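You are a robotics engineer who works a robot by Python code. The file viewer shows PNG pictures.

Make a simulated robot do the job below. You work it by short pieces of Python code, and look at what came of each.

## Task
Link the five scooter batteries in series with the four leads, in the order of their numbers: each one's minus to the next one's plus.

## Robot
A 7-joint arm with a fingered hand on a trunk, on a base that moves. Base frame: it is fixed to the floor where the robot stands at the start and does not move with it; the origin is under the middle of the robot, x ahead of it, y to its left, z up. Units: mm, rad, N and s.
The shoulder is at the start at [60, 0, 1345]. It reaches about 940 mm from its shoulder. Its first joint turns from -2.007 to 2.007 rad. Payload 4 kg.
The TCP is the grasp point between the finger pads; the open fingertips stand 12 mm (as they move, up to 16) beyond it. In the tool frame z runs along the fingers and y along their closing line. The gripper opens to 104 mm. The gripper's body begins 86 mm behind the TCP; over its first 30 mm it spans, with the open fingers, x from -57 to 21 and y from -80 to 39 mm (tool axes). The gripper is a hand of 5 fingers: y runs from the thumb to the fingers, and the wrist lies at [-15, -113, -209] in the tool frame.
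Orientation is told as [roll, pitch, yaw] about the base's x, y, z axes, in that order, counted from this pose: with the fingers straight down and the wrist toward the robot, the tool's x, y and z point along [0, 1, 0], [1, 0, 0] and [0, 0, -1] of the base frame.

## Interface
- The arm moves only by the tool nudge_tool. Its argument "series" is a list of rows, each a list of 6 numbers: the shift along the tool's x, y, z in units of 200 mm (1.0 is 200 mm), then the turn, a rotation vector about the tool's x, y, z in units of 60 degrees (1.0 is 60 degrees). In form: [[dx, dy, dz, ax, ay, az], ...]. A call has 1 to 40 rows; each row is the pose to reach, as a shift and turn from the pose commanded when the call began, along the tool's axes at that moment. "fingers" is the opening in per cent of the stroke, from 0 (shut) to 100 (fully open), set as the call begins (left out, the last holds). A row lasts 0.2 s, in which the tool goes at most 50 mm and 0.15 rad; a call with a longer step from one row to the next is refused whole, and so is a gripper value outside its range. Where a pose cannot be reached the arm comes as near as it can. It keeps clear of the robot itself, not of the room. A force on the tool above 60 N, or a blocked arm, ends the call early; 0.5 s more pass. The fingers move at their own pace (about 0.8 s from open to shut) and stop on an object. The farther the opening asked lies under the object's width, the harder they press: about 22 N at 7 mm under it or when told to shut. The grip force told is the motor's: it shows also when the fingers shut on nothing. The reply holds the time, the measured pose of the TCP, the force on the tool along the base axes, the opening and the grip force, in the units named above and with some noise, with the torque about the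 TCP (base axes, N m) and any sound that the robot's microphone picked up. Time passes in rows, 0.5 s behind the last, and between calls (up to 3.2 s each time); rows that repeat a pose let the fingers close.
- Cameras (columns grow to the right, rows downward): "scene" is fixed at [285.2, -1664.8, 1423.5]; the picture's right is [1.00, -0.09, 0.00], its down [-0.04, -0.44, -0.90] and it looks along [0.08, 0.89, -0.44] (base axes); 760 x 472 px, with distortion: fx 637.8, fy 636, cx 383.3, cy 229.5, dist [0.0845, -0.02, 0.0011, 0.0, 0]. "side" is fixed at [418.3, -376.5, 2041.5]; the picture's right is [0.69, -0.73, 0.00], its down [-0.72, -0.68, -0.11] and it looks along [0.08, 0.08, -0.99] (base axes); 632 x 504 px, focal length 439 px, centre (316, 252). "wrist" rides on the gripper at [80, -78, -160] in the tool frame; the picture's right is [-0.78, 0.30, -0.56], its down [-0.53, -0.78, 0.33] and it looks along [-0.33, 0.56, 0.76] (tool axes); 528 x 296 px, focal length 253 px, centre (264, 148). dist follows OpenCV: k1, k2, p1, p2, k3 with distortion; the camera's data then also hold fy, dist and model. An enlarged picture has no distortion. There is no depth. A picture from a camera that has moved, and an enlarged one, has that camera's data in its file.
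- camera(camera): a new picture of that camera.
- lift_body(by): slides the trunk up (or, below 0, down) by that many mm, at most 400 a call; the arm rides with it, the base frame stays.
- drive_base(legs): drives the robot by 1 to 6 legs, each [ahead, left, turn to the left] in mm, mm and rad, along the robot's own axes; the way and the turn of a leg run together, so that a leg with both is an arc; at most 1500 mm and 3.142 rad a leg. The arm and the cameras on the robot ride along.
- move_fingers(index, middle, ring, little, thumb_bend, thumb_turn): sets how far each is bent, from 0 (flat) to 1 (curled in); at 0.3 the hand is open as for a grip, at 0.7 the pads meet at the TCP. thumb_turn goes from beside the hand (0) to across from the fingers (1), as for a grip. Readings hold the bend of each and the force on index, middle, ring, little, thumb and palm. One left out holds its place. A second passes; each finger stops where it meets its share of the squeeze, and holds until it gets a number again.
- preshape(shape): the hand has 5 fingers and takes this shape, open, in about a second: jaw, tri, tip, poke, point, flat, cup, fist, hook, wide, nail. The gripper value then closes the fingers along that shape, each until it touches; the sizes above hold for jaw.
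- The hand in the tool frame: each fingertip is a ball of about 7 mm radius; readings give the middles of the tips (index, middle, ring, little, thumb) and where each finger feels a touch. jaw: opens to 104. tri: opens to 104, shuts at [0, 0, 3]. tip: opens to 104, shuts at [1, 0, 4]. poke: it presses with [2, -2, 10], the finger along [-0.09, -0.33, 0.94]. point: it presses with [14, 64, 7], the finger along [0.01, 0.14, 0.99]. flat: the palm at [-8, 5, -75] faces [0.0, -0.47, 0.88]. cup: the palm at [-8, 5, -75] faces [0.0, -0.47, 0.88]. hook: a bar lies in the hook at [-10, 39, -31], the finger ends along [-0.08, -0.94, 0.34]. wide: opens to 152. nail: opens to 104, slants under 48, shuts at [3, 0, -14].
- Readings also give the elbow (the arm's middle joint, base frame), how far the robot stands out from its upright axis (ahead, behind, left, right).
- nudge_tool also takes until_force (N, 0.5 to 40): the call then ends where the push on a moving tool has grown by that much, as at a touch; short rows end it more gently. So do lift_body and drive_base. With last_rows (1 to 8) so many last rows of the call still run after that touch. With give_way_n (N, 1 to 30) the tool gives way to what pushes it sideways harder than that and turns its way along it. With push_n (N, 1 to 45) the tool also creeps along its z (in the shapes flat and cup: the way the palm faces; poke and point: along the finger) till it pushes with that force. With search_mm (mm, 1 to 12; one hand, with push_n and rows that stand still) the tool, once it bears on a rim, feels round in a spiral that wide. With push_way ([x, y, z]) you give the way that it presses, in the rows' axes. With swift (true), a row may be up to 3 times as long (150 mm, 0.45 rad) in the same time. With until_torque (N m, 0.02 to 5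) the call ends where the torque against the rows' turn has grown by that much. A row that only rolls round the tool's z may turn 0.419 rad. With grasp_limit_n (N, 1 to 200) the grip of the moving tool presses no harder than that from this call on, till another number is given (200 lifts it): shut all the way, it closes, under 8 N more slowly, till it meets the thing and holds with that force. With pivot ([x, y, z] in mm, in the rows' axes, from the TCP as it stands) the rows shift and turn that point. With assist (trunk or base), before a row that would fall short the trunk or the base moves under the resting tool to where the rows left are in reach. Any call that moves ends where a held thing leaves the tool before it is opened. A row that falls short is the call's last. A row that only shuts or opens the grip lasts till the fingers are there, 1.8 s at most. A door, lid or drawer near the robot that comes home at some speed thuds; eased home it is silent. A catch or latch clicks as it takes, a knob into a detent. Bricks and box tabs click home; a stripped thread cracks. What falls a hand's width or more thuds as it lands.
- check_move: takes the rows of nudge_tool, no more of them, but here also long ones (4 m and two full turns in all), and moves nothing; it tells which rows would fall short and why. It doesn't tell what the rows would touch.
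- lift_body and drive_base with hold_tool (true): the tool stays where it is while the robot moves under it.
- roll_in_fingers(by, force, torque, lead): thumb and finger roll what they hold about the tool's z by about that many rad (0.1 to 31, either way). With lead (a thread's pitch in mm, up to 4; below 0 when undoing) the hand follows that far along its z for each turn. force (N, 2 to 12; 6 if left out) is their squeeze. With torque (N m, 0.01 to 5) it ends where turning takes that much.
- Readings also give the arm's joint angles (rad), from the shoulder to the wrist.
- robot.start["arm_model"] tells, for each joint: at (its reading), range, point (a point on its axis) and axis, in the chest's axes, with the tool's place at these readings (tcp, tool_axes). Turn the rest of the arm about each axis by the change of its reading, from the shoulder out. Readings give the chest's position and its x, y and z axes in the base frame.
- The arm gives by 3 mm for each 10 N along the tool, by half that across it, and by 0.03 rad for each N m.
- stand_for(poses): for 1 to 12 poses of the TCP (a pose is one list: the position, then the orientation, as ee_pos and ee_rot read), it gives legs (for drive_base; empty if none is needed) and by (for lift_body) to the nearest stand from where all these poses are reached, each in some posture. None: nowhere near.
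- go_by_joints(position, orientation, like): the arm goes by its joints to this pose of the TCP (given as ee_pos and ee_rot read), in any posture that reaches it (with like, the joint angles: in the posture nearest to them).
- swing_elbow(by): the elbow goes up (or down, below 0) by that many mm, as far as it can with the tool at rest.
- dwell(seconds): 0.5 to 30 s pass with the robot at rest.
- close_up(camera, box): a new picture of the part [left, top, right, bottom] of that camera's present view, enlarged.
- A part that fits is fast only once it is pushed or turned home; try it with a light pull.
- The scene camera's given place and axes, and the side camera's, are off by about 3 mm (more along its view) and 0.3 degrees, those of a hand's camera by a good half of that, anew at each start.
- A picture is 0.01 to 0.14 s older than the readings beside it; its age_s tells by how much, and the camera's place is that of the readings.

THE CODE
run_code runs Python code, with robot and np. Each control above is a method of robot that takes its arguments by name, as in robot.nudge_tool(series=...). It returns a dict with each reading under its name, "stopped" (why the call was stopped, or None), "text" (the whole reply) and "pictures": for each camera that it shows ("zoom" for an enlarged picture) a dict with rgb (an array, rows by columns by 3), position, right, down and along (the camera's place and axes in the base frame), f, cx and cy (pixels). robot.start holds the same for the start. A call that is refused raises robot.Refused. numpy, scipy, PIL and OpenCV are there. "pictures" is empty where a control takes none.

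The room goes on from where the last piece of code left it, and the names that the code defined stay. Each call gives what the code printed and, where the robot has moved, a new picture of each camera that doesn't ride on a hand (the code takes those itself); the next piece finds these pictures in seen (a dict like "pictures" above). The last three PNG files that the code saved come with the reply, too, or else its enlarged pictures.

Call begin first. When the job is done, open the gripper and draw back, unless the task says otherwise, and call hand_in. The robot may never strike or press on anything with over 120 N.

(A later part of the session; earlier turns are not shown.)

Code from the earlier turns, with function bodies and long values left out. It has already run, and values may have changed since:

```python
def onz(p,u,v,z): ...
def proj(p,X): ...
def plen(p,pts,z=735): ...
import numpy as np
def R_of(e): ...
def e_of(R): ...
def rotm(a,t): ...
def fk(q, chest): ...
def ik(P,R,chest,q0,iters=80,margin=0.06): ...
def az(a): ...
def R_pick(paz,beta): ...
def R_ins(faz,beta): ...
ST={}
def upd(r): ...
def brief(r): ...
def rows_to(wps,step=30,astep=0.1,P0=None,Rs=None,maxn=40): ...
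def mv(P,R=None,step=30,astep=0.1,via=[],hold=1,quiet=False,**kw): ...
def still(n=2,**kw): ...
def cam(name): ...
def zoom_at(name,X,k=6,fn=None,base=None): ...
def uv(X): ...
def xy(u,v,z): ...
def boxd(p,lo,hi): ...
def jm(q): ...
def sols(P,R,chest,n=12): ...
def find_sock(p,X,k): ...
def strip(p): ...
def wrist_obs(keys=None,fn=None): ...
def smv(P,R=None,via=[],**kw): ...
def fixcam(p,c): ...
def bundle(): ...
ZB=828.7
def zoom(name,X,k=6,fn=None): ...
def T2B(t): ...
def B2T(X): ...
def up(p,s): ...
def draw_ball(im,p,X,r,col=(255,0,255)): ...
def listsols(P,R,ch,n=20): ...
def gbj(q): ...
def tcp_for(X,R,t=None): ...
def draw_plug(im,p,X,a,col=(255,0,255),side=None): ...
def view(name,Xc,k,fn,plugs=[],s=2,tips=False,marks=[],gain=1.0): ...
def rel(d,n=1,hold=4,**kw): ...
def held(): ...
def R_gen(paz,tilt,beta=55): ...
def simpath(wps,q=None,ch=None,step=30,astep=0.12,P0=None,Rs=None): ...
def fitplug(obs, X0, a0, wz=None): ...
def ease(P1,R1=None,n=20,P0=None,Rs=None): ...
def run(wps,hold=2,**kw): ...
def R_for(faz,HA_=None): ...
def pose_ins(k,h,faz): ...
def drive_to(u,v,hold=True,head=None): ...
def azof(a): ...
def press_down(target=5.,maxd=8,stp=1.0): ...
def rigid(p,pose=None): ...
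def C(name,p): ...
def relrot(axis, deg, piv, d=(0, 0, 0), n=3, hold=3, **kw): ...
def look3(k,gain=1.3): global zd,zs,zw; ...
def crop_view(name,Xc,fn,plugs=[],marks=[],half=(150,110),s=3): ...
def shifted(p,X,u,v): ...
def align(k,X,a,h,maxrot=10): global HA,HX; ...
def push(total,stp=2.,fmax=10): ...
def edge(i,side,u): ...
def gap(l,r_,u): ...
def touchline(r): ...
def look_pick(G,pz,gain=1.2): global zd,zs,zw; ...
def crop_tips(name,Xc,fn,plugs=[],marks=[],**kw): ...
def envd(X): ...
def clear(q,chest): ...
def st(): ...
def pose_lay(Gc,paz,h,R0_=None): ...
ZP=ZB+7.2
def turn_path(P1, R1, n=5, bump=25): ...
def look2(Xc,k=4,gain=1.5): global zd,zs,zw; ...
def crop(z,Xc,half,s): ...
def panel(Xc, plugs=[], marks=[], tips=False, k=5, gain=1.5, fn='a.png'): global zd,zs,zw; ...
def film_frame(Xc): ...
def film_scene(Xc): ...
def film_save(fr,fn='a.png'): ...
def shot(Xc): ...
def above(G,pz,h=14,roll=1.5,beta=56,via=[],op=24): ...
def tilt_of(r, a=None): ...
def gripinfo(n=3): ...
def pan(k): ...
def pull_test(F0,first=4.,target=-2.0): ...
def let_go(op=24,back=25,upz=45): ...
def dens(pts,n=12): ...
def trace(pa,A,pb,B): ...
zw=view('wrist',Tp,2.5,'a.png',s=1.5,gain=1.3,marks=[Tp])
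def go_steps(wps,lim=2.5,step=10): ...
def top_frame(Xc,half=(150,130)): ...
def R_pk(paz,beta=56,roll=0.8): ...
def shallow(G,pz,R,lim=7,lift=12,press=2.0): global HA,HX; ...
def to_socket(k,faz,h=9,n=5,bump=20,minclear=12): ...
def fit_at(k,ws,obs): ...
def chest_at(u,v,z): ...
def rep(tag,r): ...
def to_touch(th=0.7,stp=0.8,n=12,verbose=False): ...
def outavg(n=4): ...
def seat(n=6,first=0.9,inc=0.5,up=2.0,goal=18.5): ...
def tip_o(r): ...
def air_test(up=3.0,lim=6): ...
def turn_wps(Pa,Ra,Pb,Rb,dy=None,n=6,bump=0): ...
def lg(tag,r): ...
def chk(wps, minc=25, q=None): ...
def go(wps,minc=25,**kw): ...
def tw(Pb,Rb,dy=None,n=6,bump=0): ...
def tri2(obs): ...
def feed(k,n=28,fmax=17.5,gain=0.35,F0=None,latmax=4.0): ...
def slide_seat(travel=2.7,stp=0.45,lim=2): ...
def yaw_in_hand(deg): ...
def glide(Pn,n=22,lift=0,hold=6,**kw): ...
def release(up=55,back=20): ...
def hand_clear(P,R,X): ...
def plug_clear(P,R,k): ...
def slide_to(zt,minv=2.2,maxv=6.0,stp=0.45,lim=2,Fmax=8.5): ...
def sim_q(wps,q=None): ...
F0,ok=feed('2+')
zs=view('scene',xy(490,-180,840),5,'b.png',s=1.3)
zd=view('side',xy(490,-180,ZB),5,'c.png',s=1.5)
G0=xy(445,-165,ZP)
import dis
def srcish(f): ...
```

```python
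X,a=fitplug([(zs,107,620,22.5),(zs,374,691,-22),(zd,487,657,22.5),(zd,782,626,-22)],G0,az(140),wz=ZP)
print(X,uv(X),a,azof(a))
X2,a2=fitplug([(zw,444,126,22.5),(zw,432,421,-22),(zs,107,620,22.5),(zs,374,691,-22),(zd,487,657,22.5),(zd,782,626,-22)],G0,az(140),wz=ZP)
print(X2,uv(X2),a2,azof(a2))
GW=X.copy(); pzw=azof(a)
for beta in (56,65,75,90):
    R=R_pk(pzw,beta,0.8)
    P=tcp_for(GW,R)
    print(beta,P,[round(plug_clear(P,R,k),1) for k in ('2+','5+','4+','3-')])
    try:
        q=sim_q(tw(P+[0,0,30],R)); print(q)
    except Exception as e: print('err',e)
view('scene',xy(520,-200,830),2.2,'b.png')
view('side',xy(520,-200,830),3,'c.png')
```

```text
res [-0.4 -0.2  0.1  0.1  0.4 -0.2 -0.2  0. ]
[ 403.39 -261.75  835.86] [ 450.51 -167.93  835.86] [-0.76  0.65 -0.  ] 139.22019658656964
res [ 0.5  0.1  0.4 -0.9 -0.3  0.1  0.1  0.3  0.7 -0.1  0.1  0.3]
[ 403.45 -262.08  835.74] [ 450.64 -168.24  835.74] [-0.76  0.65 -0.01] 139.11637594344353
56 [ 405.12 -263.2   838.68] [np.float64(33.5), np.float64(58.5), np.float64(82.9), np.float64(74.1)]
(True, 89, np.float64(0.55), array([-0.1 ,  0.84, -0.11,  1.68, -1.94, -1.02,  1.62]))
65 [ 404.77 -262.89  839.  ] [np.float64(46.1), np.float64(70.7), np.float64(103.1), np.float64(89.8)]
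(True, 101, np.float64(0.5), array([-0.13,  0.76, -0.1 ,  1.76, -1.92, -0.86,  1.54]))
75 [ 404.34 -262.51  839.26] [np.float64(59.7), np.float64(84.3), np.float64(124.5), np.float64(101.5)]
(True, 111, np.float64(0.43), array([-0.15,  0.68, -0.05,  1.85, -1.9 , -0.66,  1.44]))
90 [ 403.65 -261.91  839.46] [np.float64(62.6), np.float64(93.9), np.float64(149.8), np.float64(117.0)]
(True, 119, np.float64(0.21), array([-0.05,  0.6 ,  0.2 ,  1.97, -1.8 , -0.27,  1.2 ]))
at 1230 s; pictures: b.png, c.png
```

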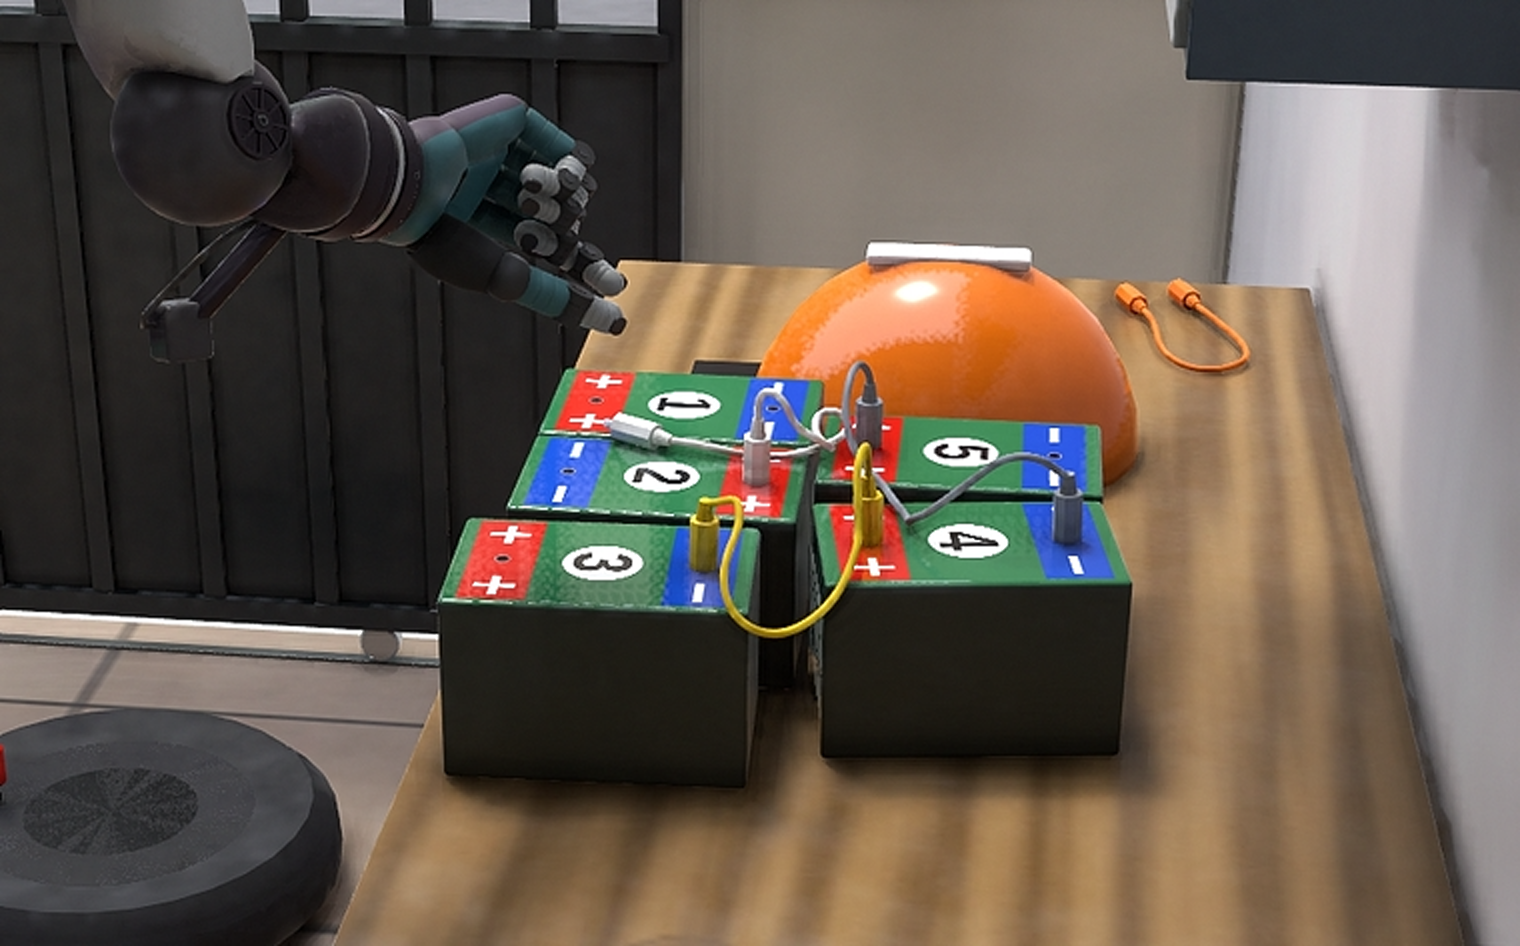

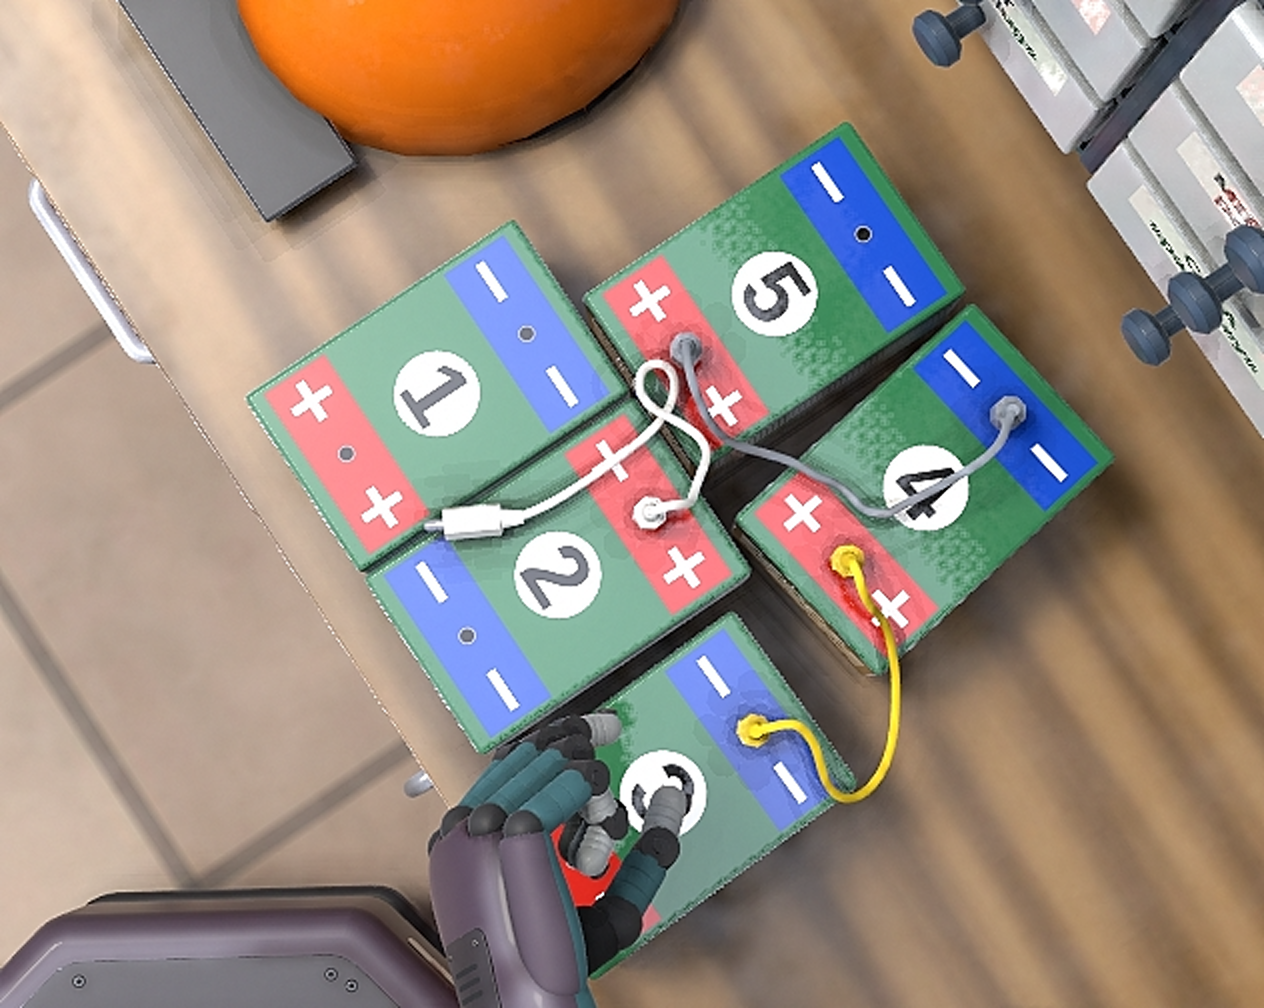

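```python
R=R_pk(pzw,56,0.8); P=tcp_for(GW,R)
print(ST['r']['opening'] if 'opening' in ST['r'] else ST['r'].keys())
w=tw(P+[0,0,70],R)
print(sim_q(w))
r=go(w); 
r=go([(P+[0,0,14],R)])
print(ST['q'], ST['P']-P)
panel(GW,[(GW,az(pzw))],tips=True)
```

```text
dict_keys(['stopped', 'text', 'clock', 'ee_pos', 'ee_rot', 'contact_force', 'mean force', 'torque', 'finger_gap', 'finger_force', 'shape', 'bend', 'finger forces', 'fingertips', 'joint angles', 'elbow', "joints allow a turn about the tool's z of", 'trunk travel left (down, up)', 'robot x, y, heading', 'stands out', 'chest position', 'chest axes', 'pictures'])
(True, 122, np.float64(0.55), array([-0.11,  0.75, -0.14,  1.69, -1.98, -1.06,  1.71]))
chk True 122 [-0.11  0.75 -0.14  1.69 -1.98 -1.06  1.71]
go 907.7 Fz -0.09 ff 0.1 0.1 mot 0.1 gap 25.9 None None 
chk True 73 [-0.1   0.88 -0.12  1.67 -1.91 -1.01  1.59]
go 851.4 Fz -0.49 ff 0.0 0.1 mot 0.0 gap 25.9 None None 
[-0.11  0.87 -0.12  1.68 -1.9  -1.    1.58] [-1.42  0.5  12.72]
at 1235 s; pictures: scene, side, a.png
```

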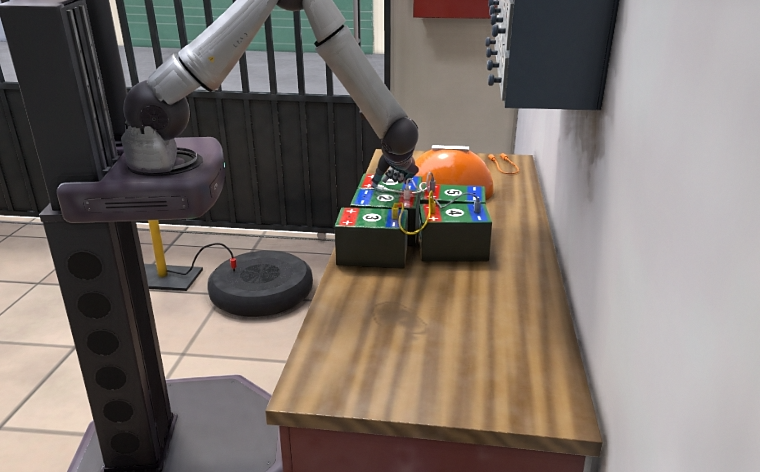

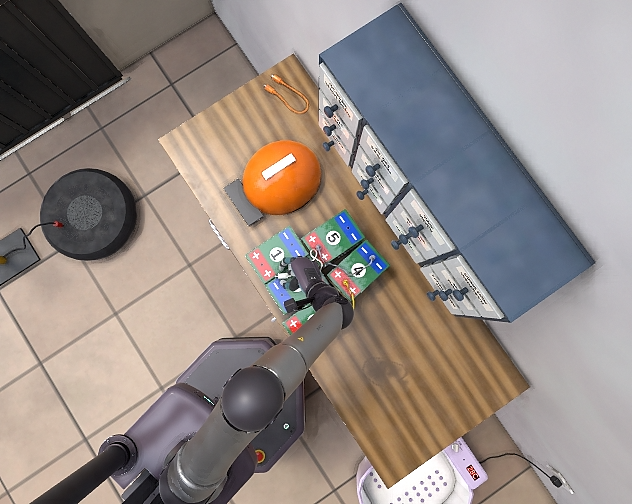

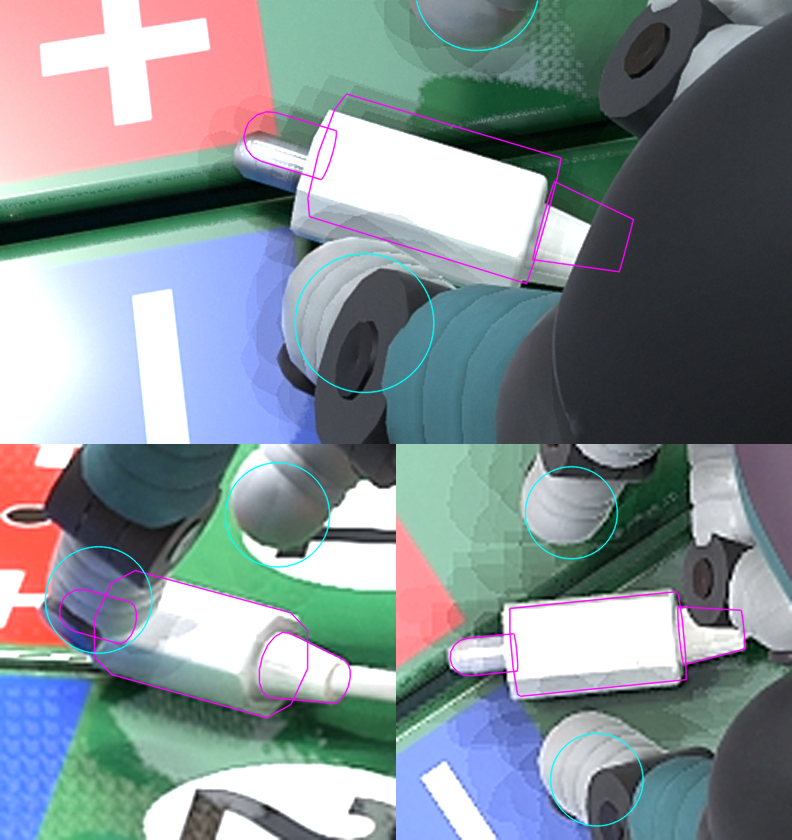

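```python
d=-1.3*ST['R'][:,1]; d[2]=0
d=d+np.r_[(P-ST['P'])[:2],0]
r=rel(d+[0,0,-7.5])
print(ST['P'])
r=to_touch(th=1.5)
print(ST['P'])
r=still(7,fingers=0,grasp_limit_n=8)
print(r['finger_gap'],r['finger_force'],r['finger forces'],r['contact_force'])
panel(GW,[(GW,az(pzw))],tips=True)
```

```text
[ 405.9 -263.7  845.4]
[ 405.7 -259.8  840.2]
9.4 7.9 [8.6, 0.0, 0.0, 0.0, 9.5, 0.0] [0.7, 0.0, 3.8]
at 1245 s; pictures: scene, side, a.png
```

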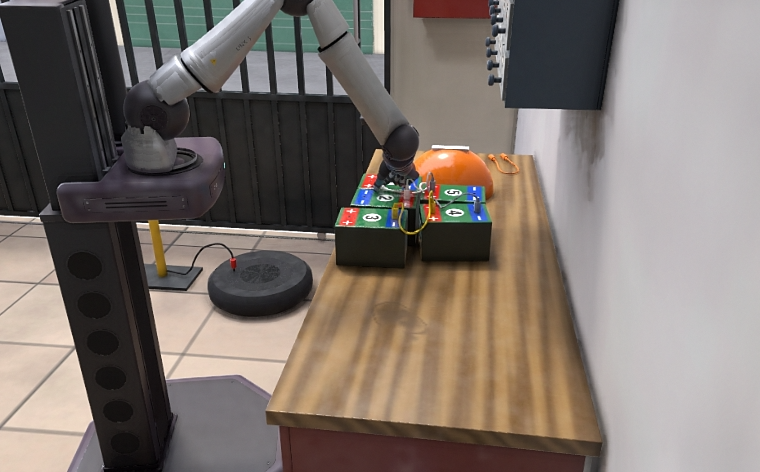

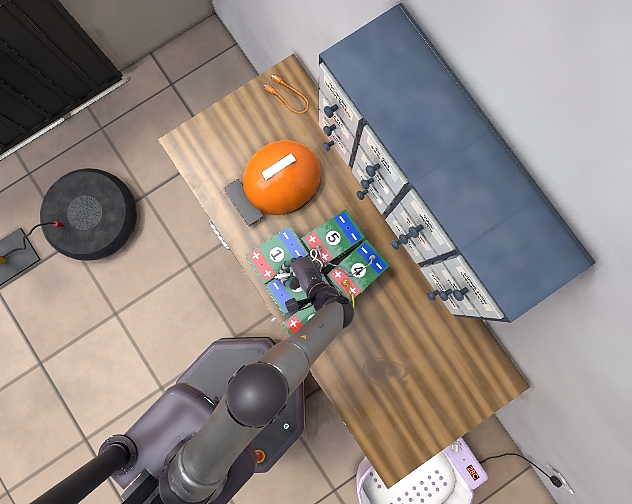

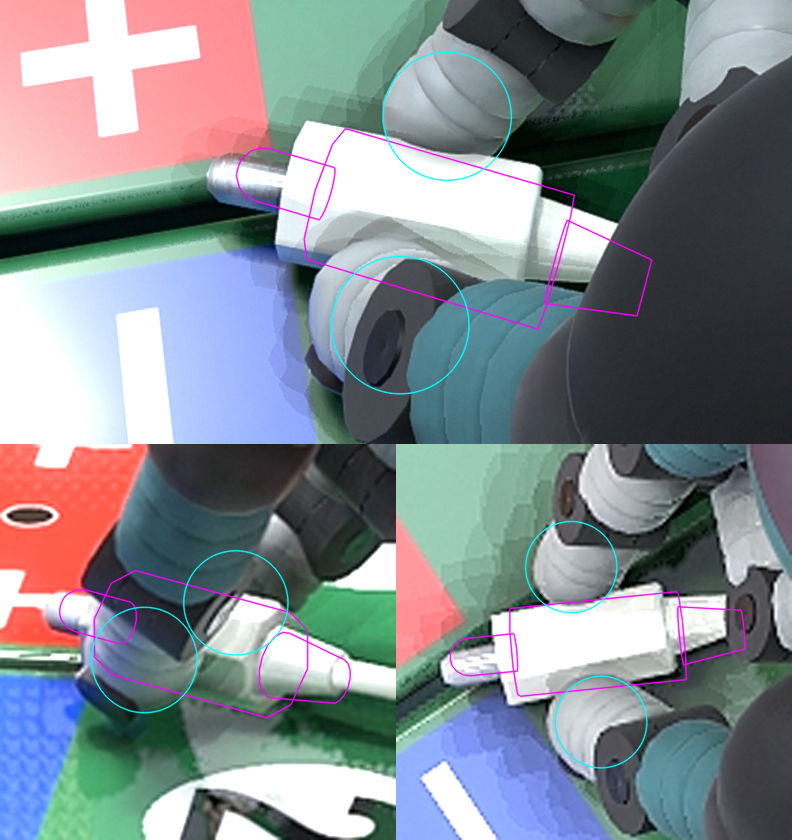

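```python
HA=ST['R'].T@az(pzw+4); HX=np.array([0.8,0,4.3])+HA*1.5
r=rel([0,0,12],n=2)
print(ST['P'],r['finger_gap'],r['finger_force'],r['finger forces'],r['contact_force'],tip_o(r))
Gs=np.r_[gap('2','3',430)[0][:2],ZP]
Pl,Rl=pose_lay(Gs,78.5,8)
w=tw(Pl,Rl,n=6,bump=4)
print(sim_q(w), [round(plug_clear(p,R_,k),1) for p,R_ in w for k in ('2+',)],[round(plug_clear(p,R_,k),1) for p,R_ in w for k in ('3-',)])
print(uv(Pl))
```

```text
[ 404.8 -260.   851. ] 6.4 3.7 [3.5, 0.0, 0.0, 0.0, 3.5, 0.0] [0.0, -0.3, 0.1] (3.2, 14.2)
(True, 67, np.float64(0.74), array([-0.09,  0.67, -0.16,  2.37, -0.53, -0.78,  1.05])) [np.float64(40.1), np.float64(28.8), np.float64(23.5), np.float64(33.9), np.float64(53.3), np.float64(72.0)] [np.float64(75.1), np.float64(68.9), np.float64(66.4), np.float64(54.0), np.float64(46.4), np.float64(30.0)]
[ 429.9  -268.7   847.01]
at 1247 s; pictures: scene, side
```

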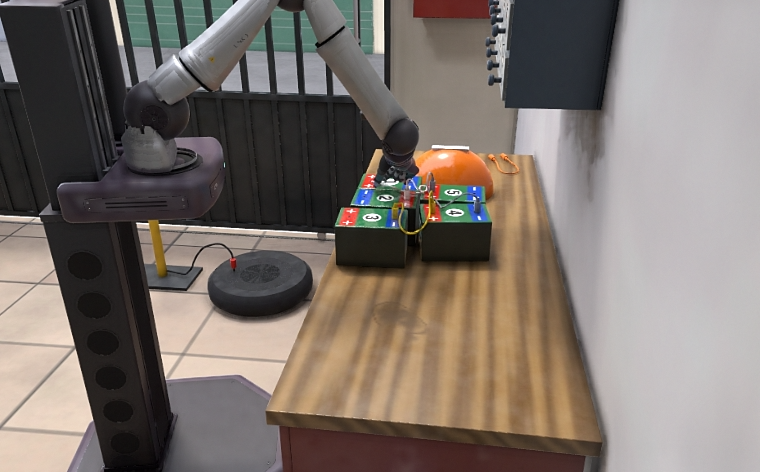

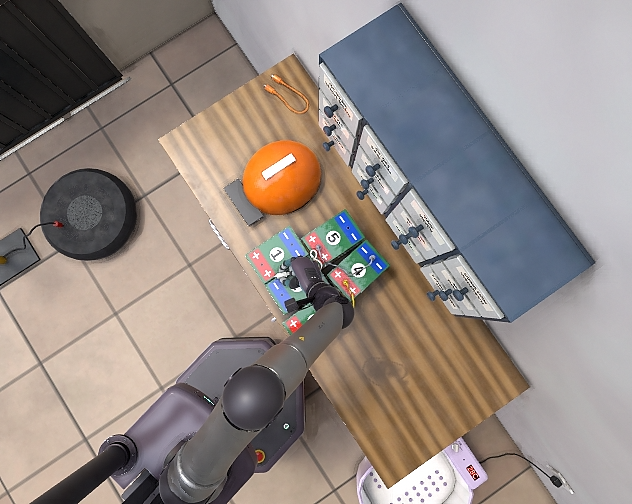

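```python
r=still(2)
print(ST['P'],r['finger_gap'],r['finger_force'],r['finger forces'],r['contact_force'],tip_o(r))
X,a=held()
panel(X,[(X,a)],tips=True)
```

```text
[ 404.8 -260.   850.9] 6.4 3.7 [3.5, 0.1, 0.0, 0.0, 3.5, 0.0] [0.7, 0.5, 0.1] (3.7, 15.4)
at 1247 s; pictures: scene, side, a.png
```

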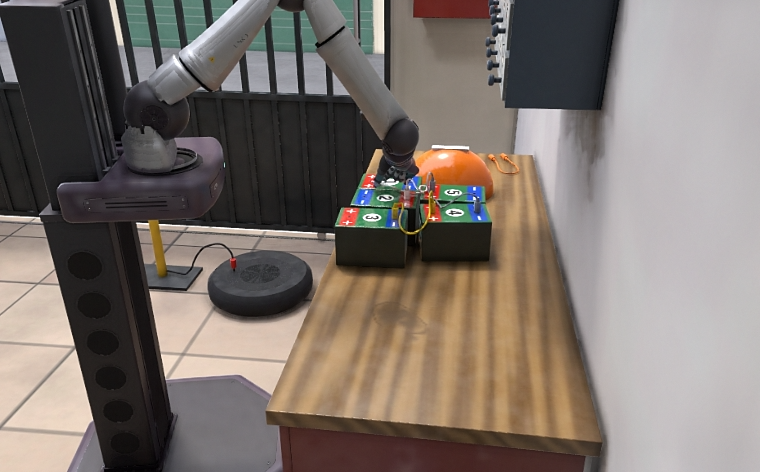

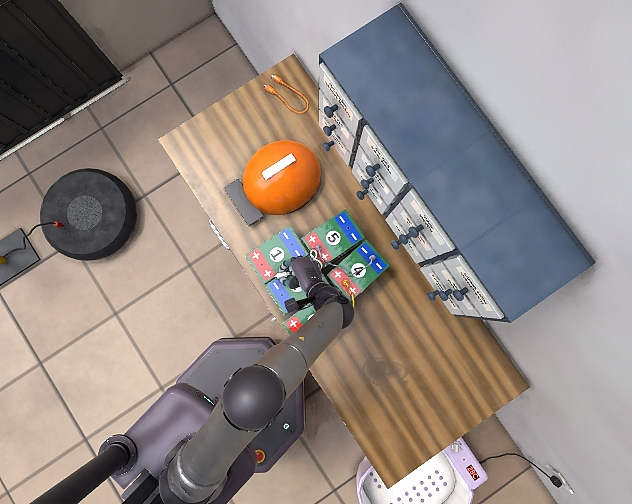

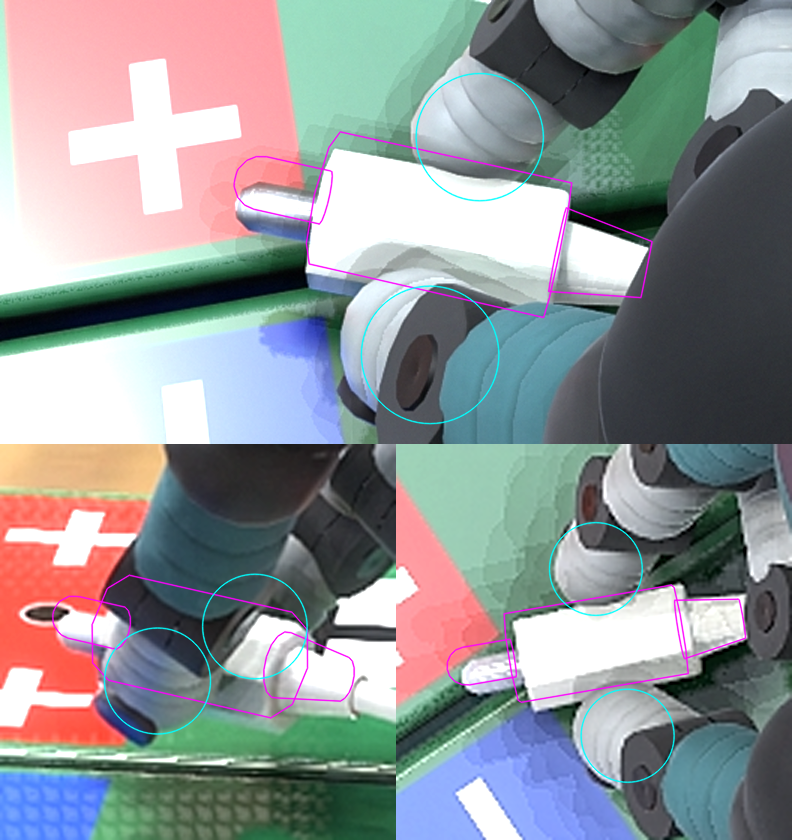

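```python
Pl,Rl=pose_lay(Gs,78.5,7)
w=tw(Pl,Rl,n=6,bump=2)
r=go(w)
print(ST['P'],r['finger_gap'],r['finger_force'],r['finger forces'],r['contact_force'],tip_o(r))
X,a=held()
panel(X,[(X,a)],tips=True,marks=[np.r_[Gs[:2],ZB]])
```

```text
chk True 66 [-0.09  0.67 -0.15  2.37 -0.53 -0.79  1.04]
go 846.3 Fz -0.2 ff 4.3 3.9 mot 3.5 gap 6.6 [0.3, 4.4, 4.1] [-0.6, -9.7, 5.4] 
[ 361.5 -357.2  846.3] 6.6 3.5 [4.3, 0.1, 0.0, 0.0, 3.9, 0.0] [0.4, -1.0, -0.3] (4.0, 14.2)
at 1251 s; pictures: scene, side, a.png
```

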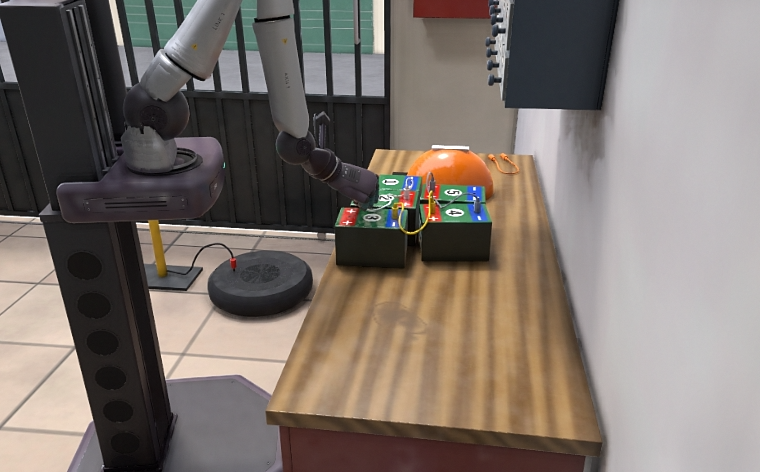

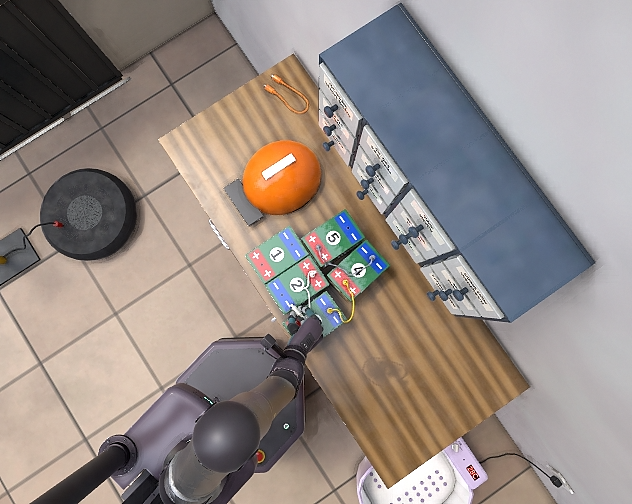

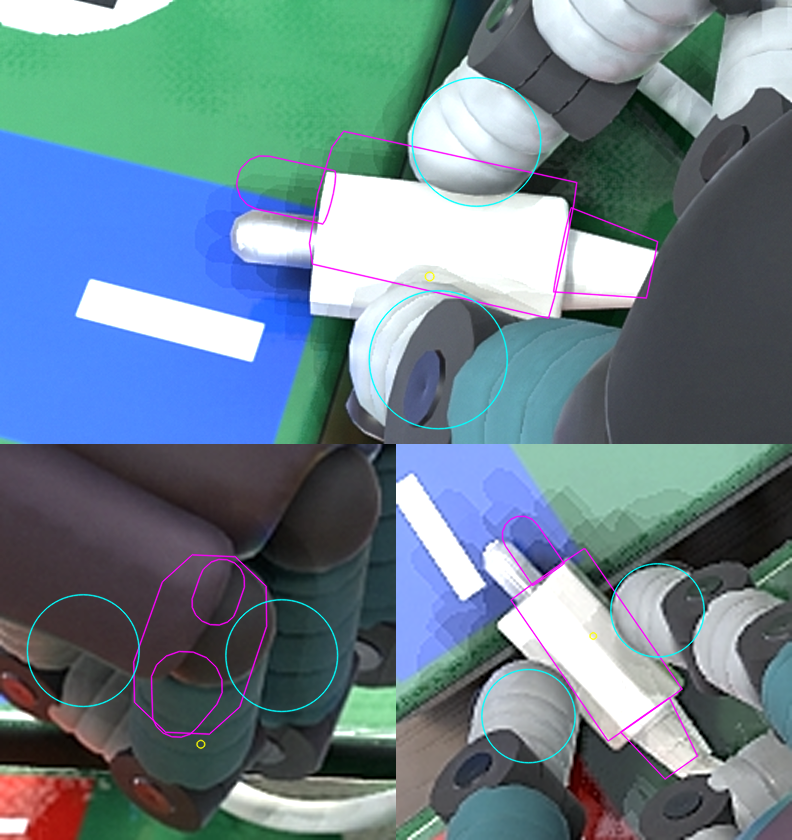

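```python
r=rel(az(78.5)*1.5+[0,0,-2])
print(ST['P'],r['contact_force'])
r=slide_to(838.4,minv=1.8,maxv=5)
r=ST['r']
print(ST['P'],r['finger_gap'],r['finger_force'],r['finger forces'],r['contact_force'],tip_o(r))
X,a=held()
panel(X,[(X,a)],tips=True,marks=[np.r_[Gs[:2],ZB]])
```

```text
[ 361.8 -355.3  843. ] [1.8, 1.1, 0.3]
contact 843.0 Fz 1.4 ff 2.3 2.4 mot 1.6 gap 6.5 [-0.9, 4.7, 6.9] [-0.7, -9.5, 6.1] 
0.45 842.6 F 3.51 N 3.4 ratio 1.03 (6.1, 13.5) [-1.5, 4.1, 6.2] [-1.5, -9.4, 6.5]
0.90 842.6 F 3.53 N 3.4 ratio 1.04 (5.4, 12.4) [-0.8, 3.9, 6.4] [-0.8, -8.5, 5.7]
1.35 842.5 F 4.22 N 3.8 ratio 1.13 (5.8, 14.7) [-1.0, 5.2, 6.5] [-1.2, -9.5, 6.1]
1.80 842.5 F 4.49 N 3.7 ratio 1.21 (5.4, 13.2) [-1.1, 4.2, 5.6] [-0.9, -9.0, 6.2]
2.25 843.5 F 6.19 N 4.6 ratio 1.35 (5.7, 13.7) [-1.1, 4.9, 5.9] [-1.8, -8.8, 6.0]
2.70 843.5 F 6.07 N 4.5 ratio 1.35 (5.6, 14.0) [-1.2, 5.0, 5.4] [-1.3, -9.0, 6.5]
3.15 843.3 F 6.75 N 4.8 ratio 1.42 (5.7, 13.6) [-1.4, 5.2, 6.3] [-0.7, -8.4, 6.0]
3.60 843.2 F 6.87 N 4.8 ratio 1.43 (5.0, 13.5) [-0.8, 5.2, 5.5] [-0.7, -8.3, 5.5]
4.05 843.5 F 9.11 N 5.8 ratio 1.57 (5.5, 14.1) [-0.8, 5.0, 6.5] [-0.9, -9.1, 5.6]
[ 363.1 -356.1  843.5] 6.8 2.1 [5.7, 0.0, 0.0, 0.0, 5.9, 0.0] [-0.1, -1.8, 8.8] (5.5, 14.1)
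at 1263 s; pictures: scene, side, a.png
```

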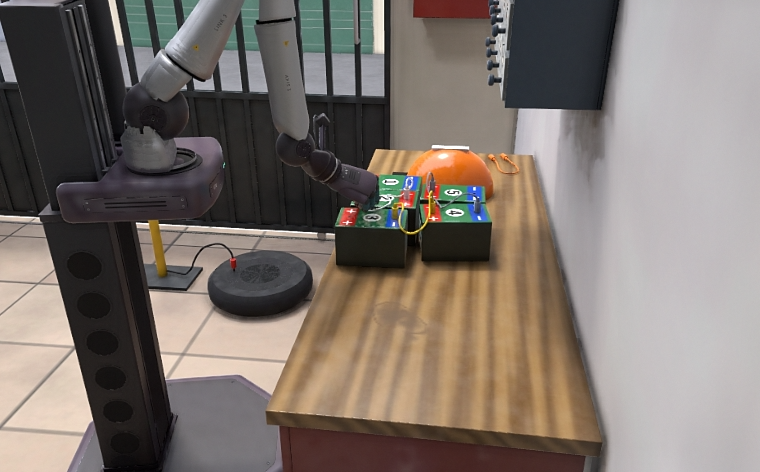

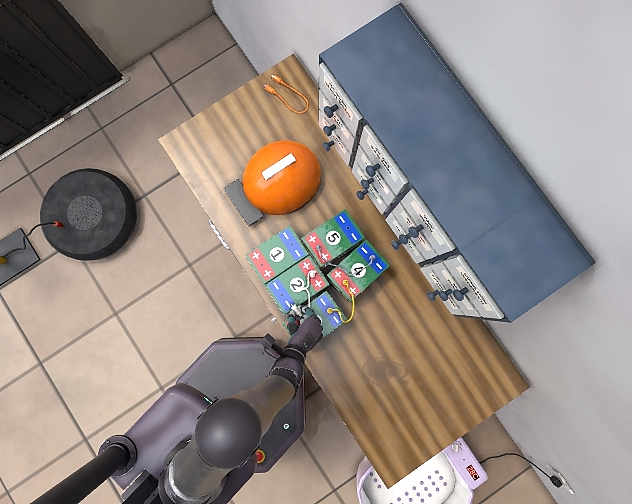

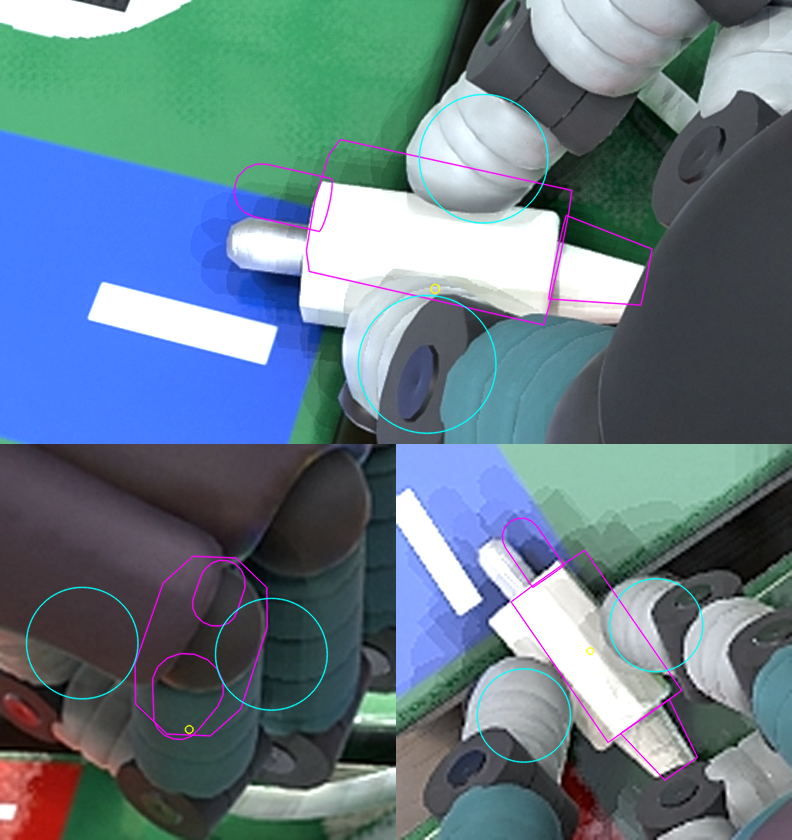

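```python
r=rel([0,0,2.5])
print(ST['P'],r['finger_gap'],r['finger_force'],r['finger forces'],r['contact_force'])
r=still(5,fingers=14)
print(ST['P'],r['finger_gap'],r['finger_force'],r['finger forces'],r['contact_force'])
X,a=held()
panel(X,[(X,a)],tips=True,marks=[np.r_[Gs[:2],ZB]])
```

```text
[ 361.1 -356.7  844.3] 6.8 2.0 [4.0, 0.1, 0.0, 0.0, 3.6, 0.1] [0.9, 0.8, 3.9]
[ 360.8 -357.1  844.7] 12.2 0.0 [0.2, 0.0, 0.0, 0.0, 0.2, 0.0] [-0.4, 0.9, -0.8]
at 1266 s; pictures: scene, side, a.png
```

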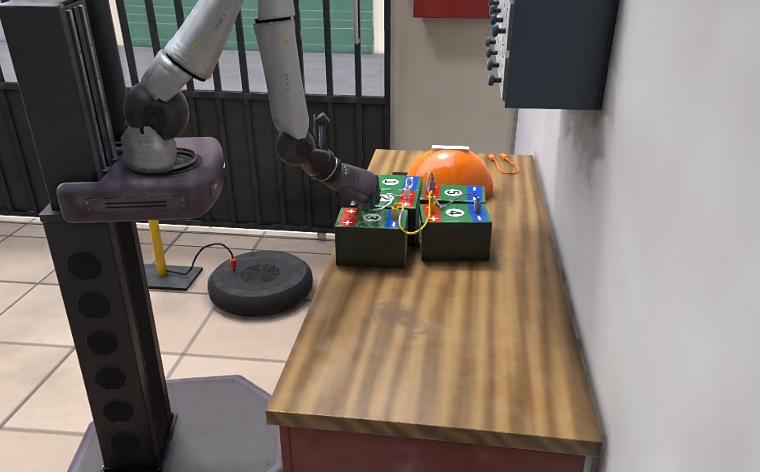

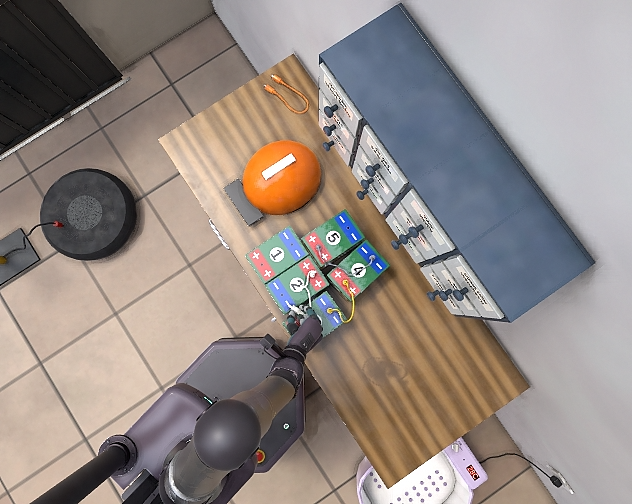

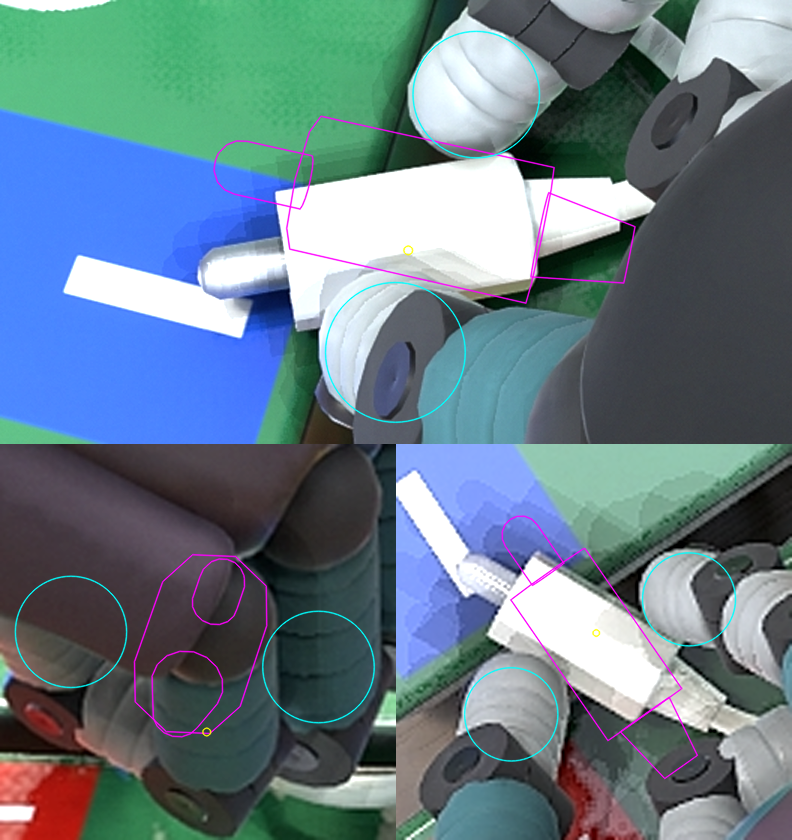

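```python
for i in range(5):
    r=rel([0,0,-1.0],hold=3)
    print(ST['P'],r['finger_gap'],r['finger forces'],r.get('mean force'),tip_o(r) if max(r['finger forces'])>0.5 else '')
    if r['mean force'][2]>2.5: break
X,a=held()
panel(X,[(X,a)],tips=True,marks=[np.r_[Gs[:2],ZB]])
```

```text
[ 361.4 -355.2  840.6] 15.8 [0.3, 0.1, 0.0, 0.0, 0.6, 0.1] [-0.36, -0.03, 0.83] (4.5, 19.2)
[ 360.8 -356.2  840.9] 14.5 [1.5, 0.0, 0.0, 0.1, 1.5, 0.0] [0.19, 0.35, 0.48] (3.5, 18.1)
[ 361.5 -355.3  838.6] 14.6 [1.4, 0.1, 0.0, 0.1, 1.2, 0.0] [0.04, 0.09, 0.84] (2.5, 17.1)
[ 361.2 -355.4  838.6] 11.9 [0.8, 0.0, 0.1, 0.0, 0.8, 0.0] [0.13, -0.22, 0.8] (2.6, 17.9)
[ 360.8 -356.8  837.1] 13.7 [1.9, 0.1, 0.1, 0.1, 1.3, 0.1] [0.14, 0.19, 0.98] (4.3, 20.3)
at 1272 s; pictures: scene, side, a.png
```

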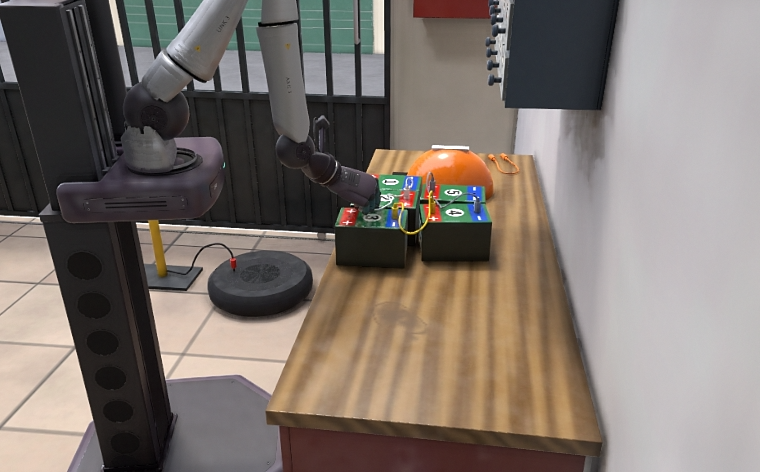

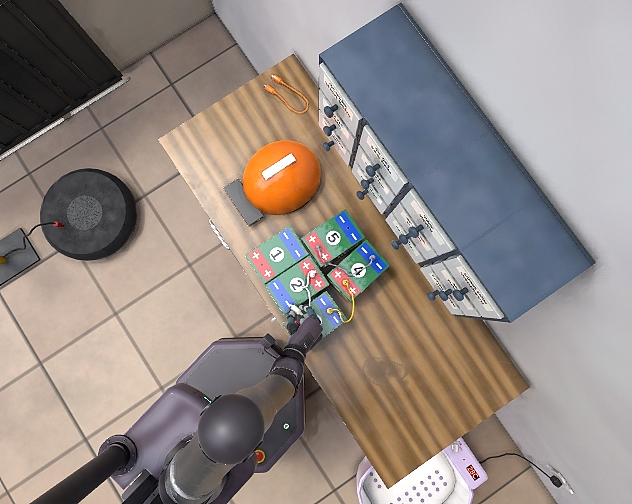

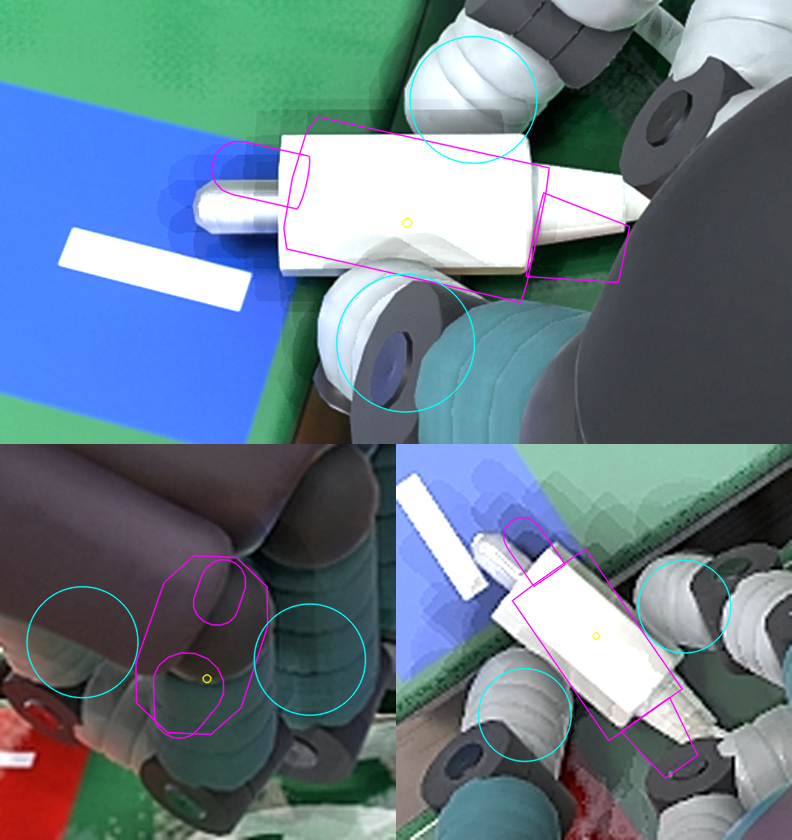

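```python
r=still(4,fingers=0,grasp_limit_n=3)
print(ST['P'],r['finger_gap'],r['finger_force'],r['finger forces'],r.get('mean force'),tip_o(r))
r=still(5,fingers=0,grasp_limit_n=200)
print(ST['P'],r['finger_gap'],r['finger_force'],r['finger forces'],r.get('mean force'),tip_o(r))
r=rel([0,0,5])
print(ST['P'],r['finger_gap'],r['finger_force'],r['finger forces'],r.get('mean force'),tip_o(r))
r=still(5)
print(ST['P'],r['finger_gap'],r['finger_force'],r['finger forces'],r.get('mean force'),tip_o(r))
X,a=held()
panel(X,[(X,a)],tips=True,marks=[np.r_[Gs[:2],ZB]])
```

```text
[ 360.9 -356.8  837. ] 13.0 2.7 [2.9, 0.0, 0.0, 0.0, 2.5, 0.1] [0.02, 0.14, 0.86] (3.0, 17.8)
[ 360.8 -356.7  836.8] 13.8 10.2 [9.2, 0.0, 0.1, 0.1, 9.0, 0.0] [0.16, 0.0, 0.21] (2.6, 14.9)
[ 361.7 -356.6  840.4] 13.8 10.0 [9.0, 0.0, 0.0, 0.0, 8.9, 0.1] [0.01, 0.39, -0.15] (2.0, 15.0)
[ 361.7 -356.6  840.3] 13.8 9.8 [9.0, 0.0, 0.0, 0.1, 8.8, 0.0] [0.34, 0.21, -0.12] (2.2, 14.8)
at 1277 s; pictures: scene, side, a.png
```

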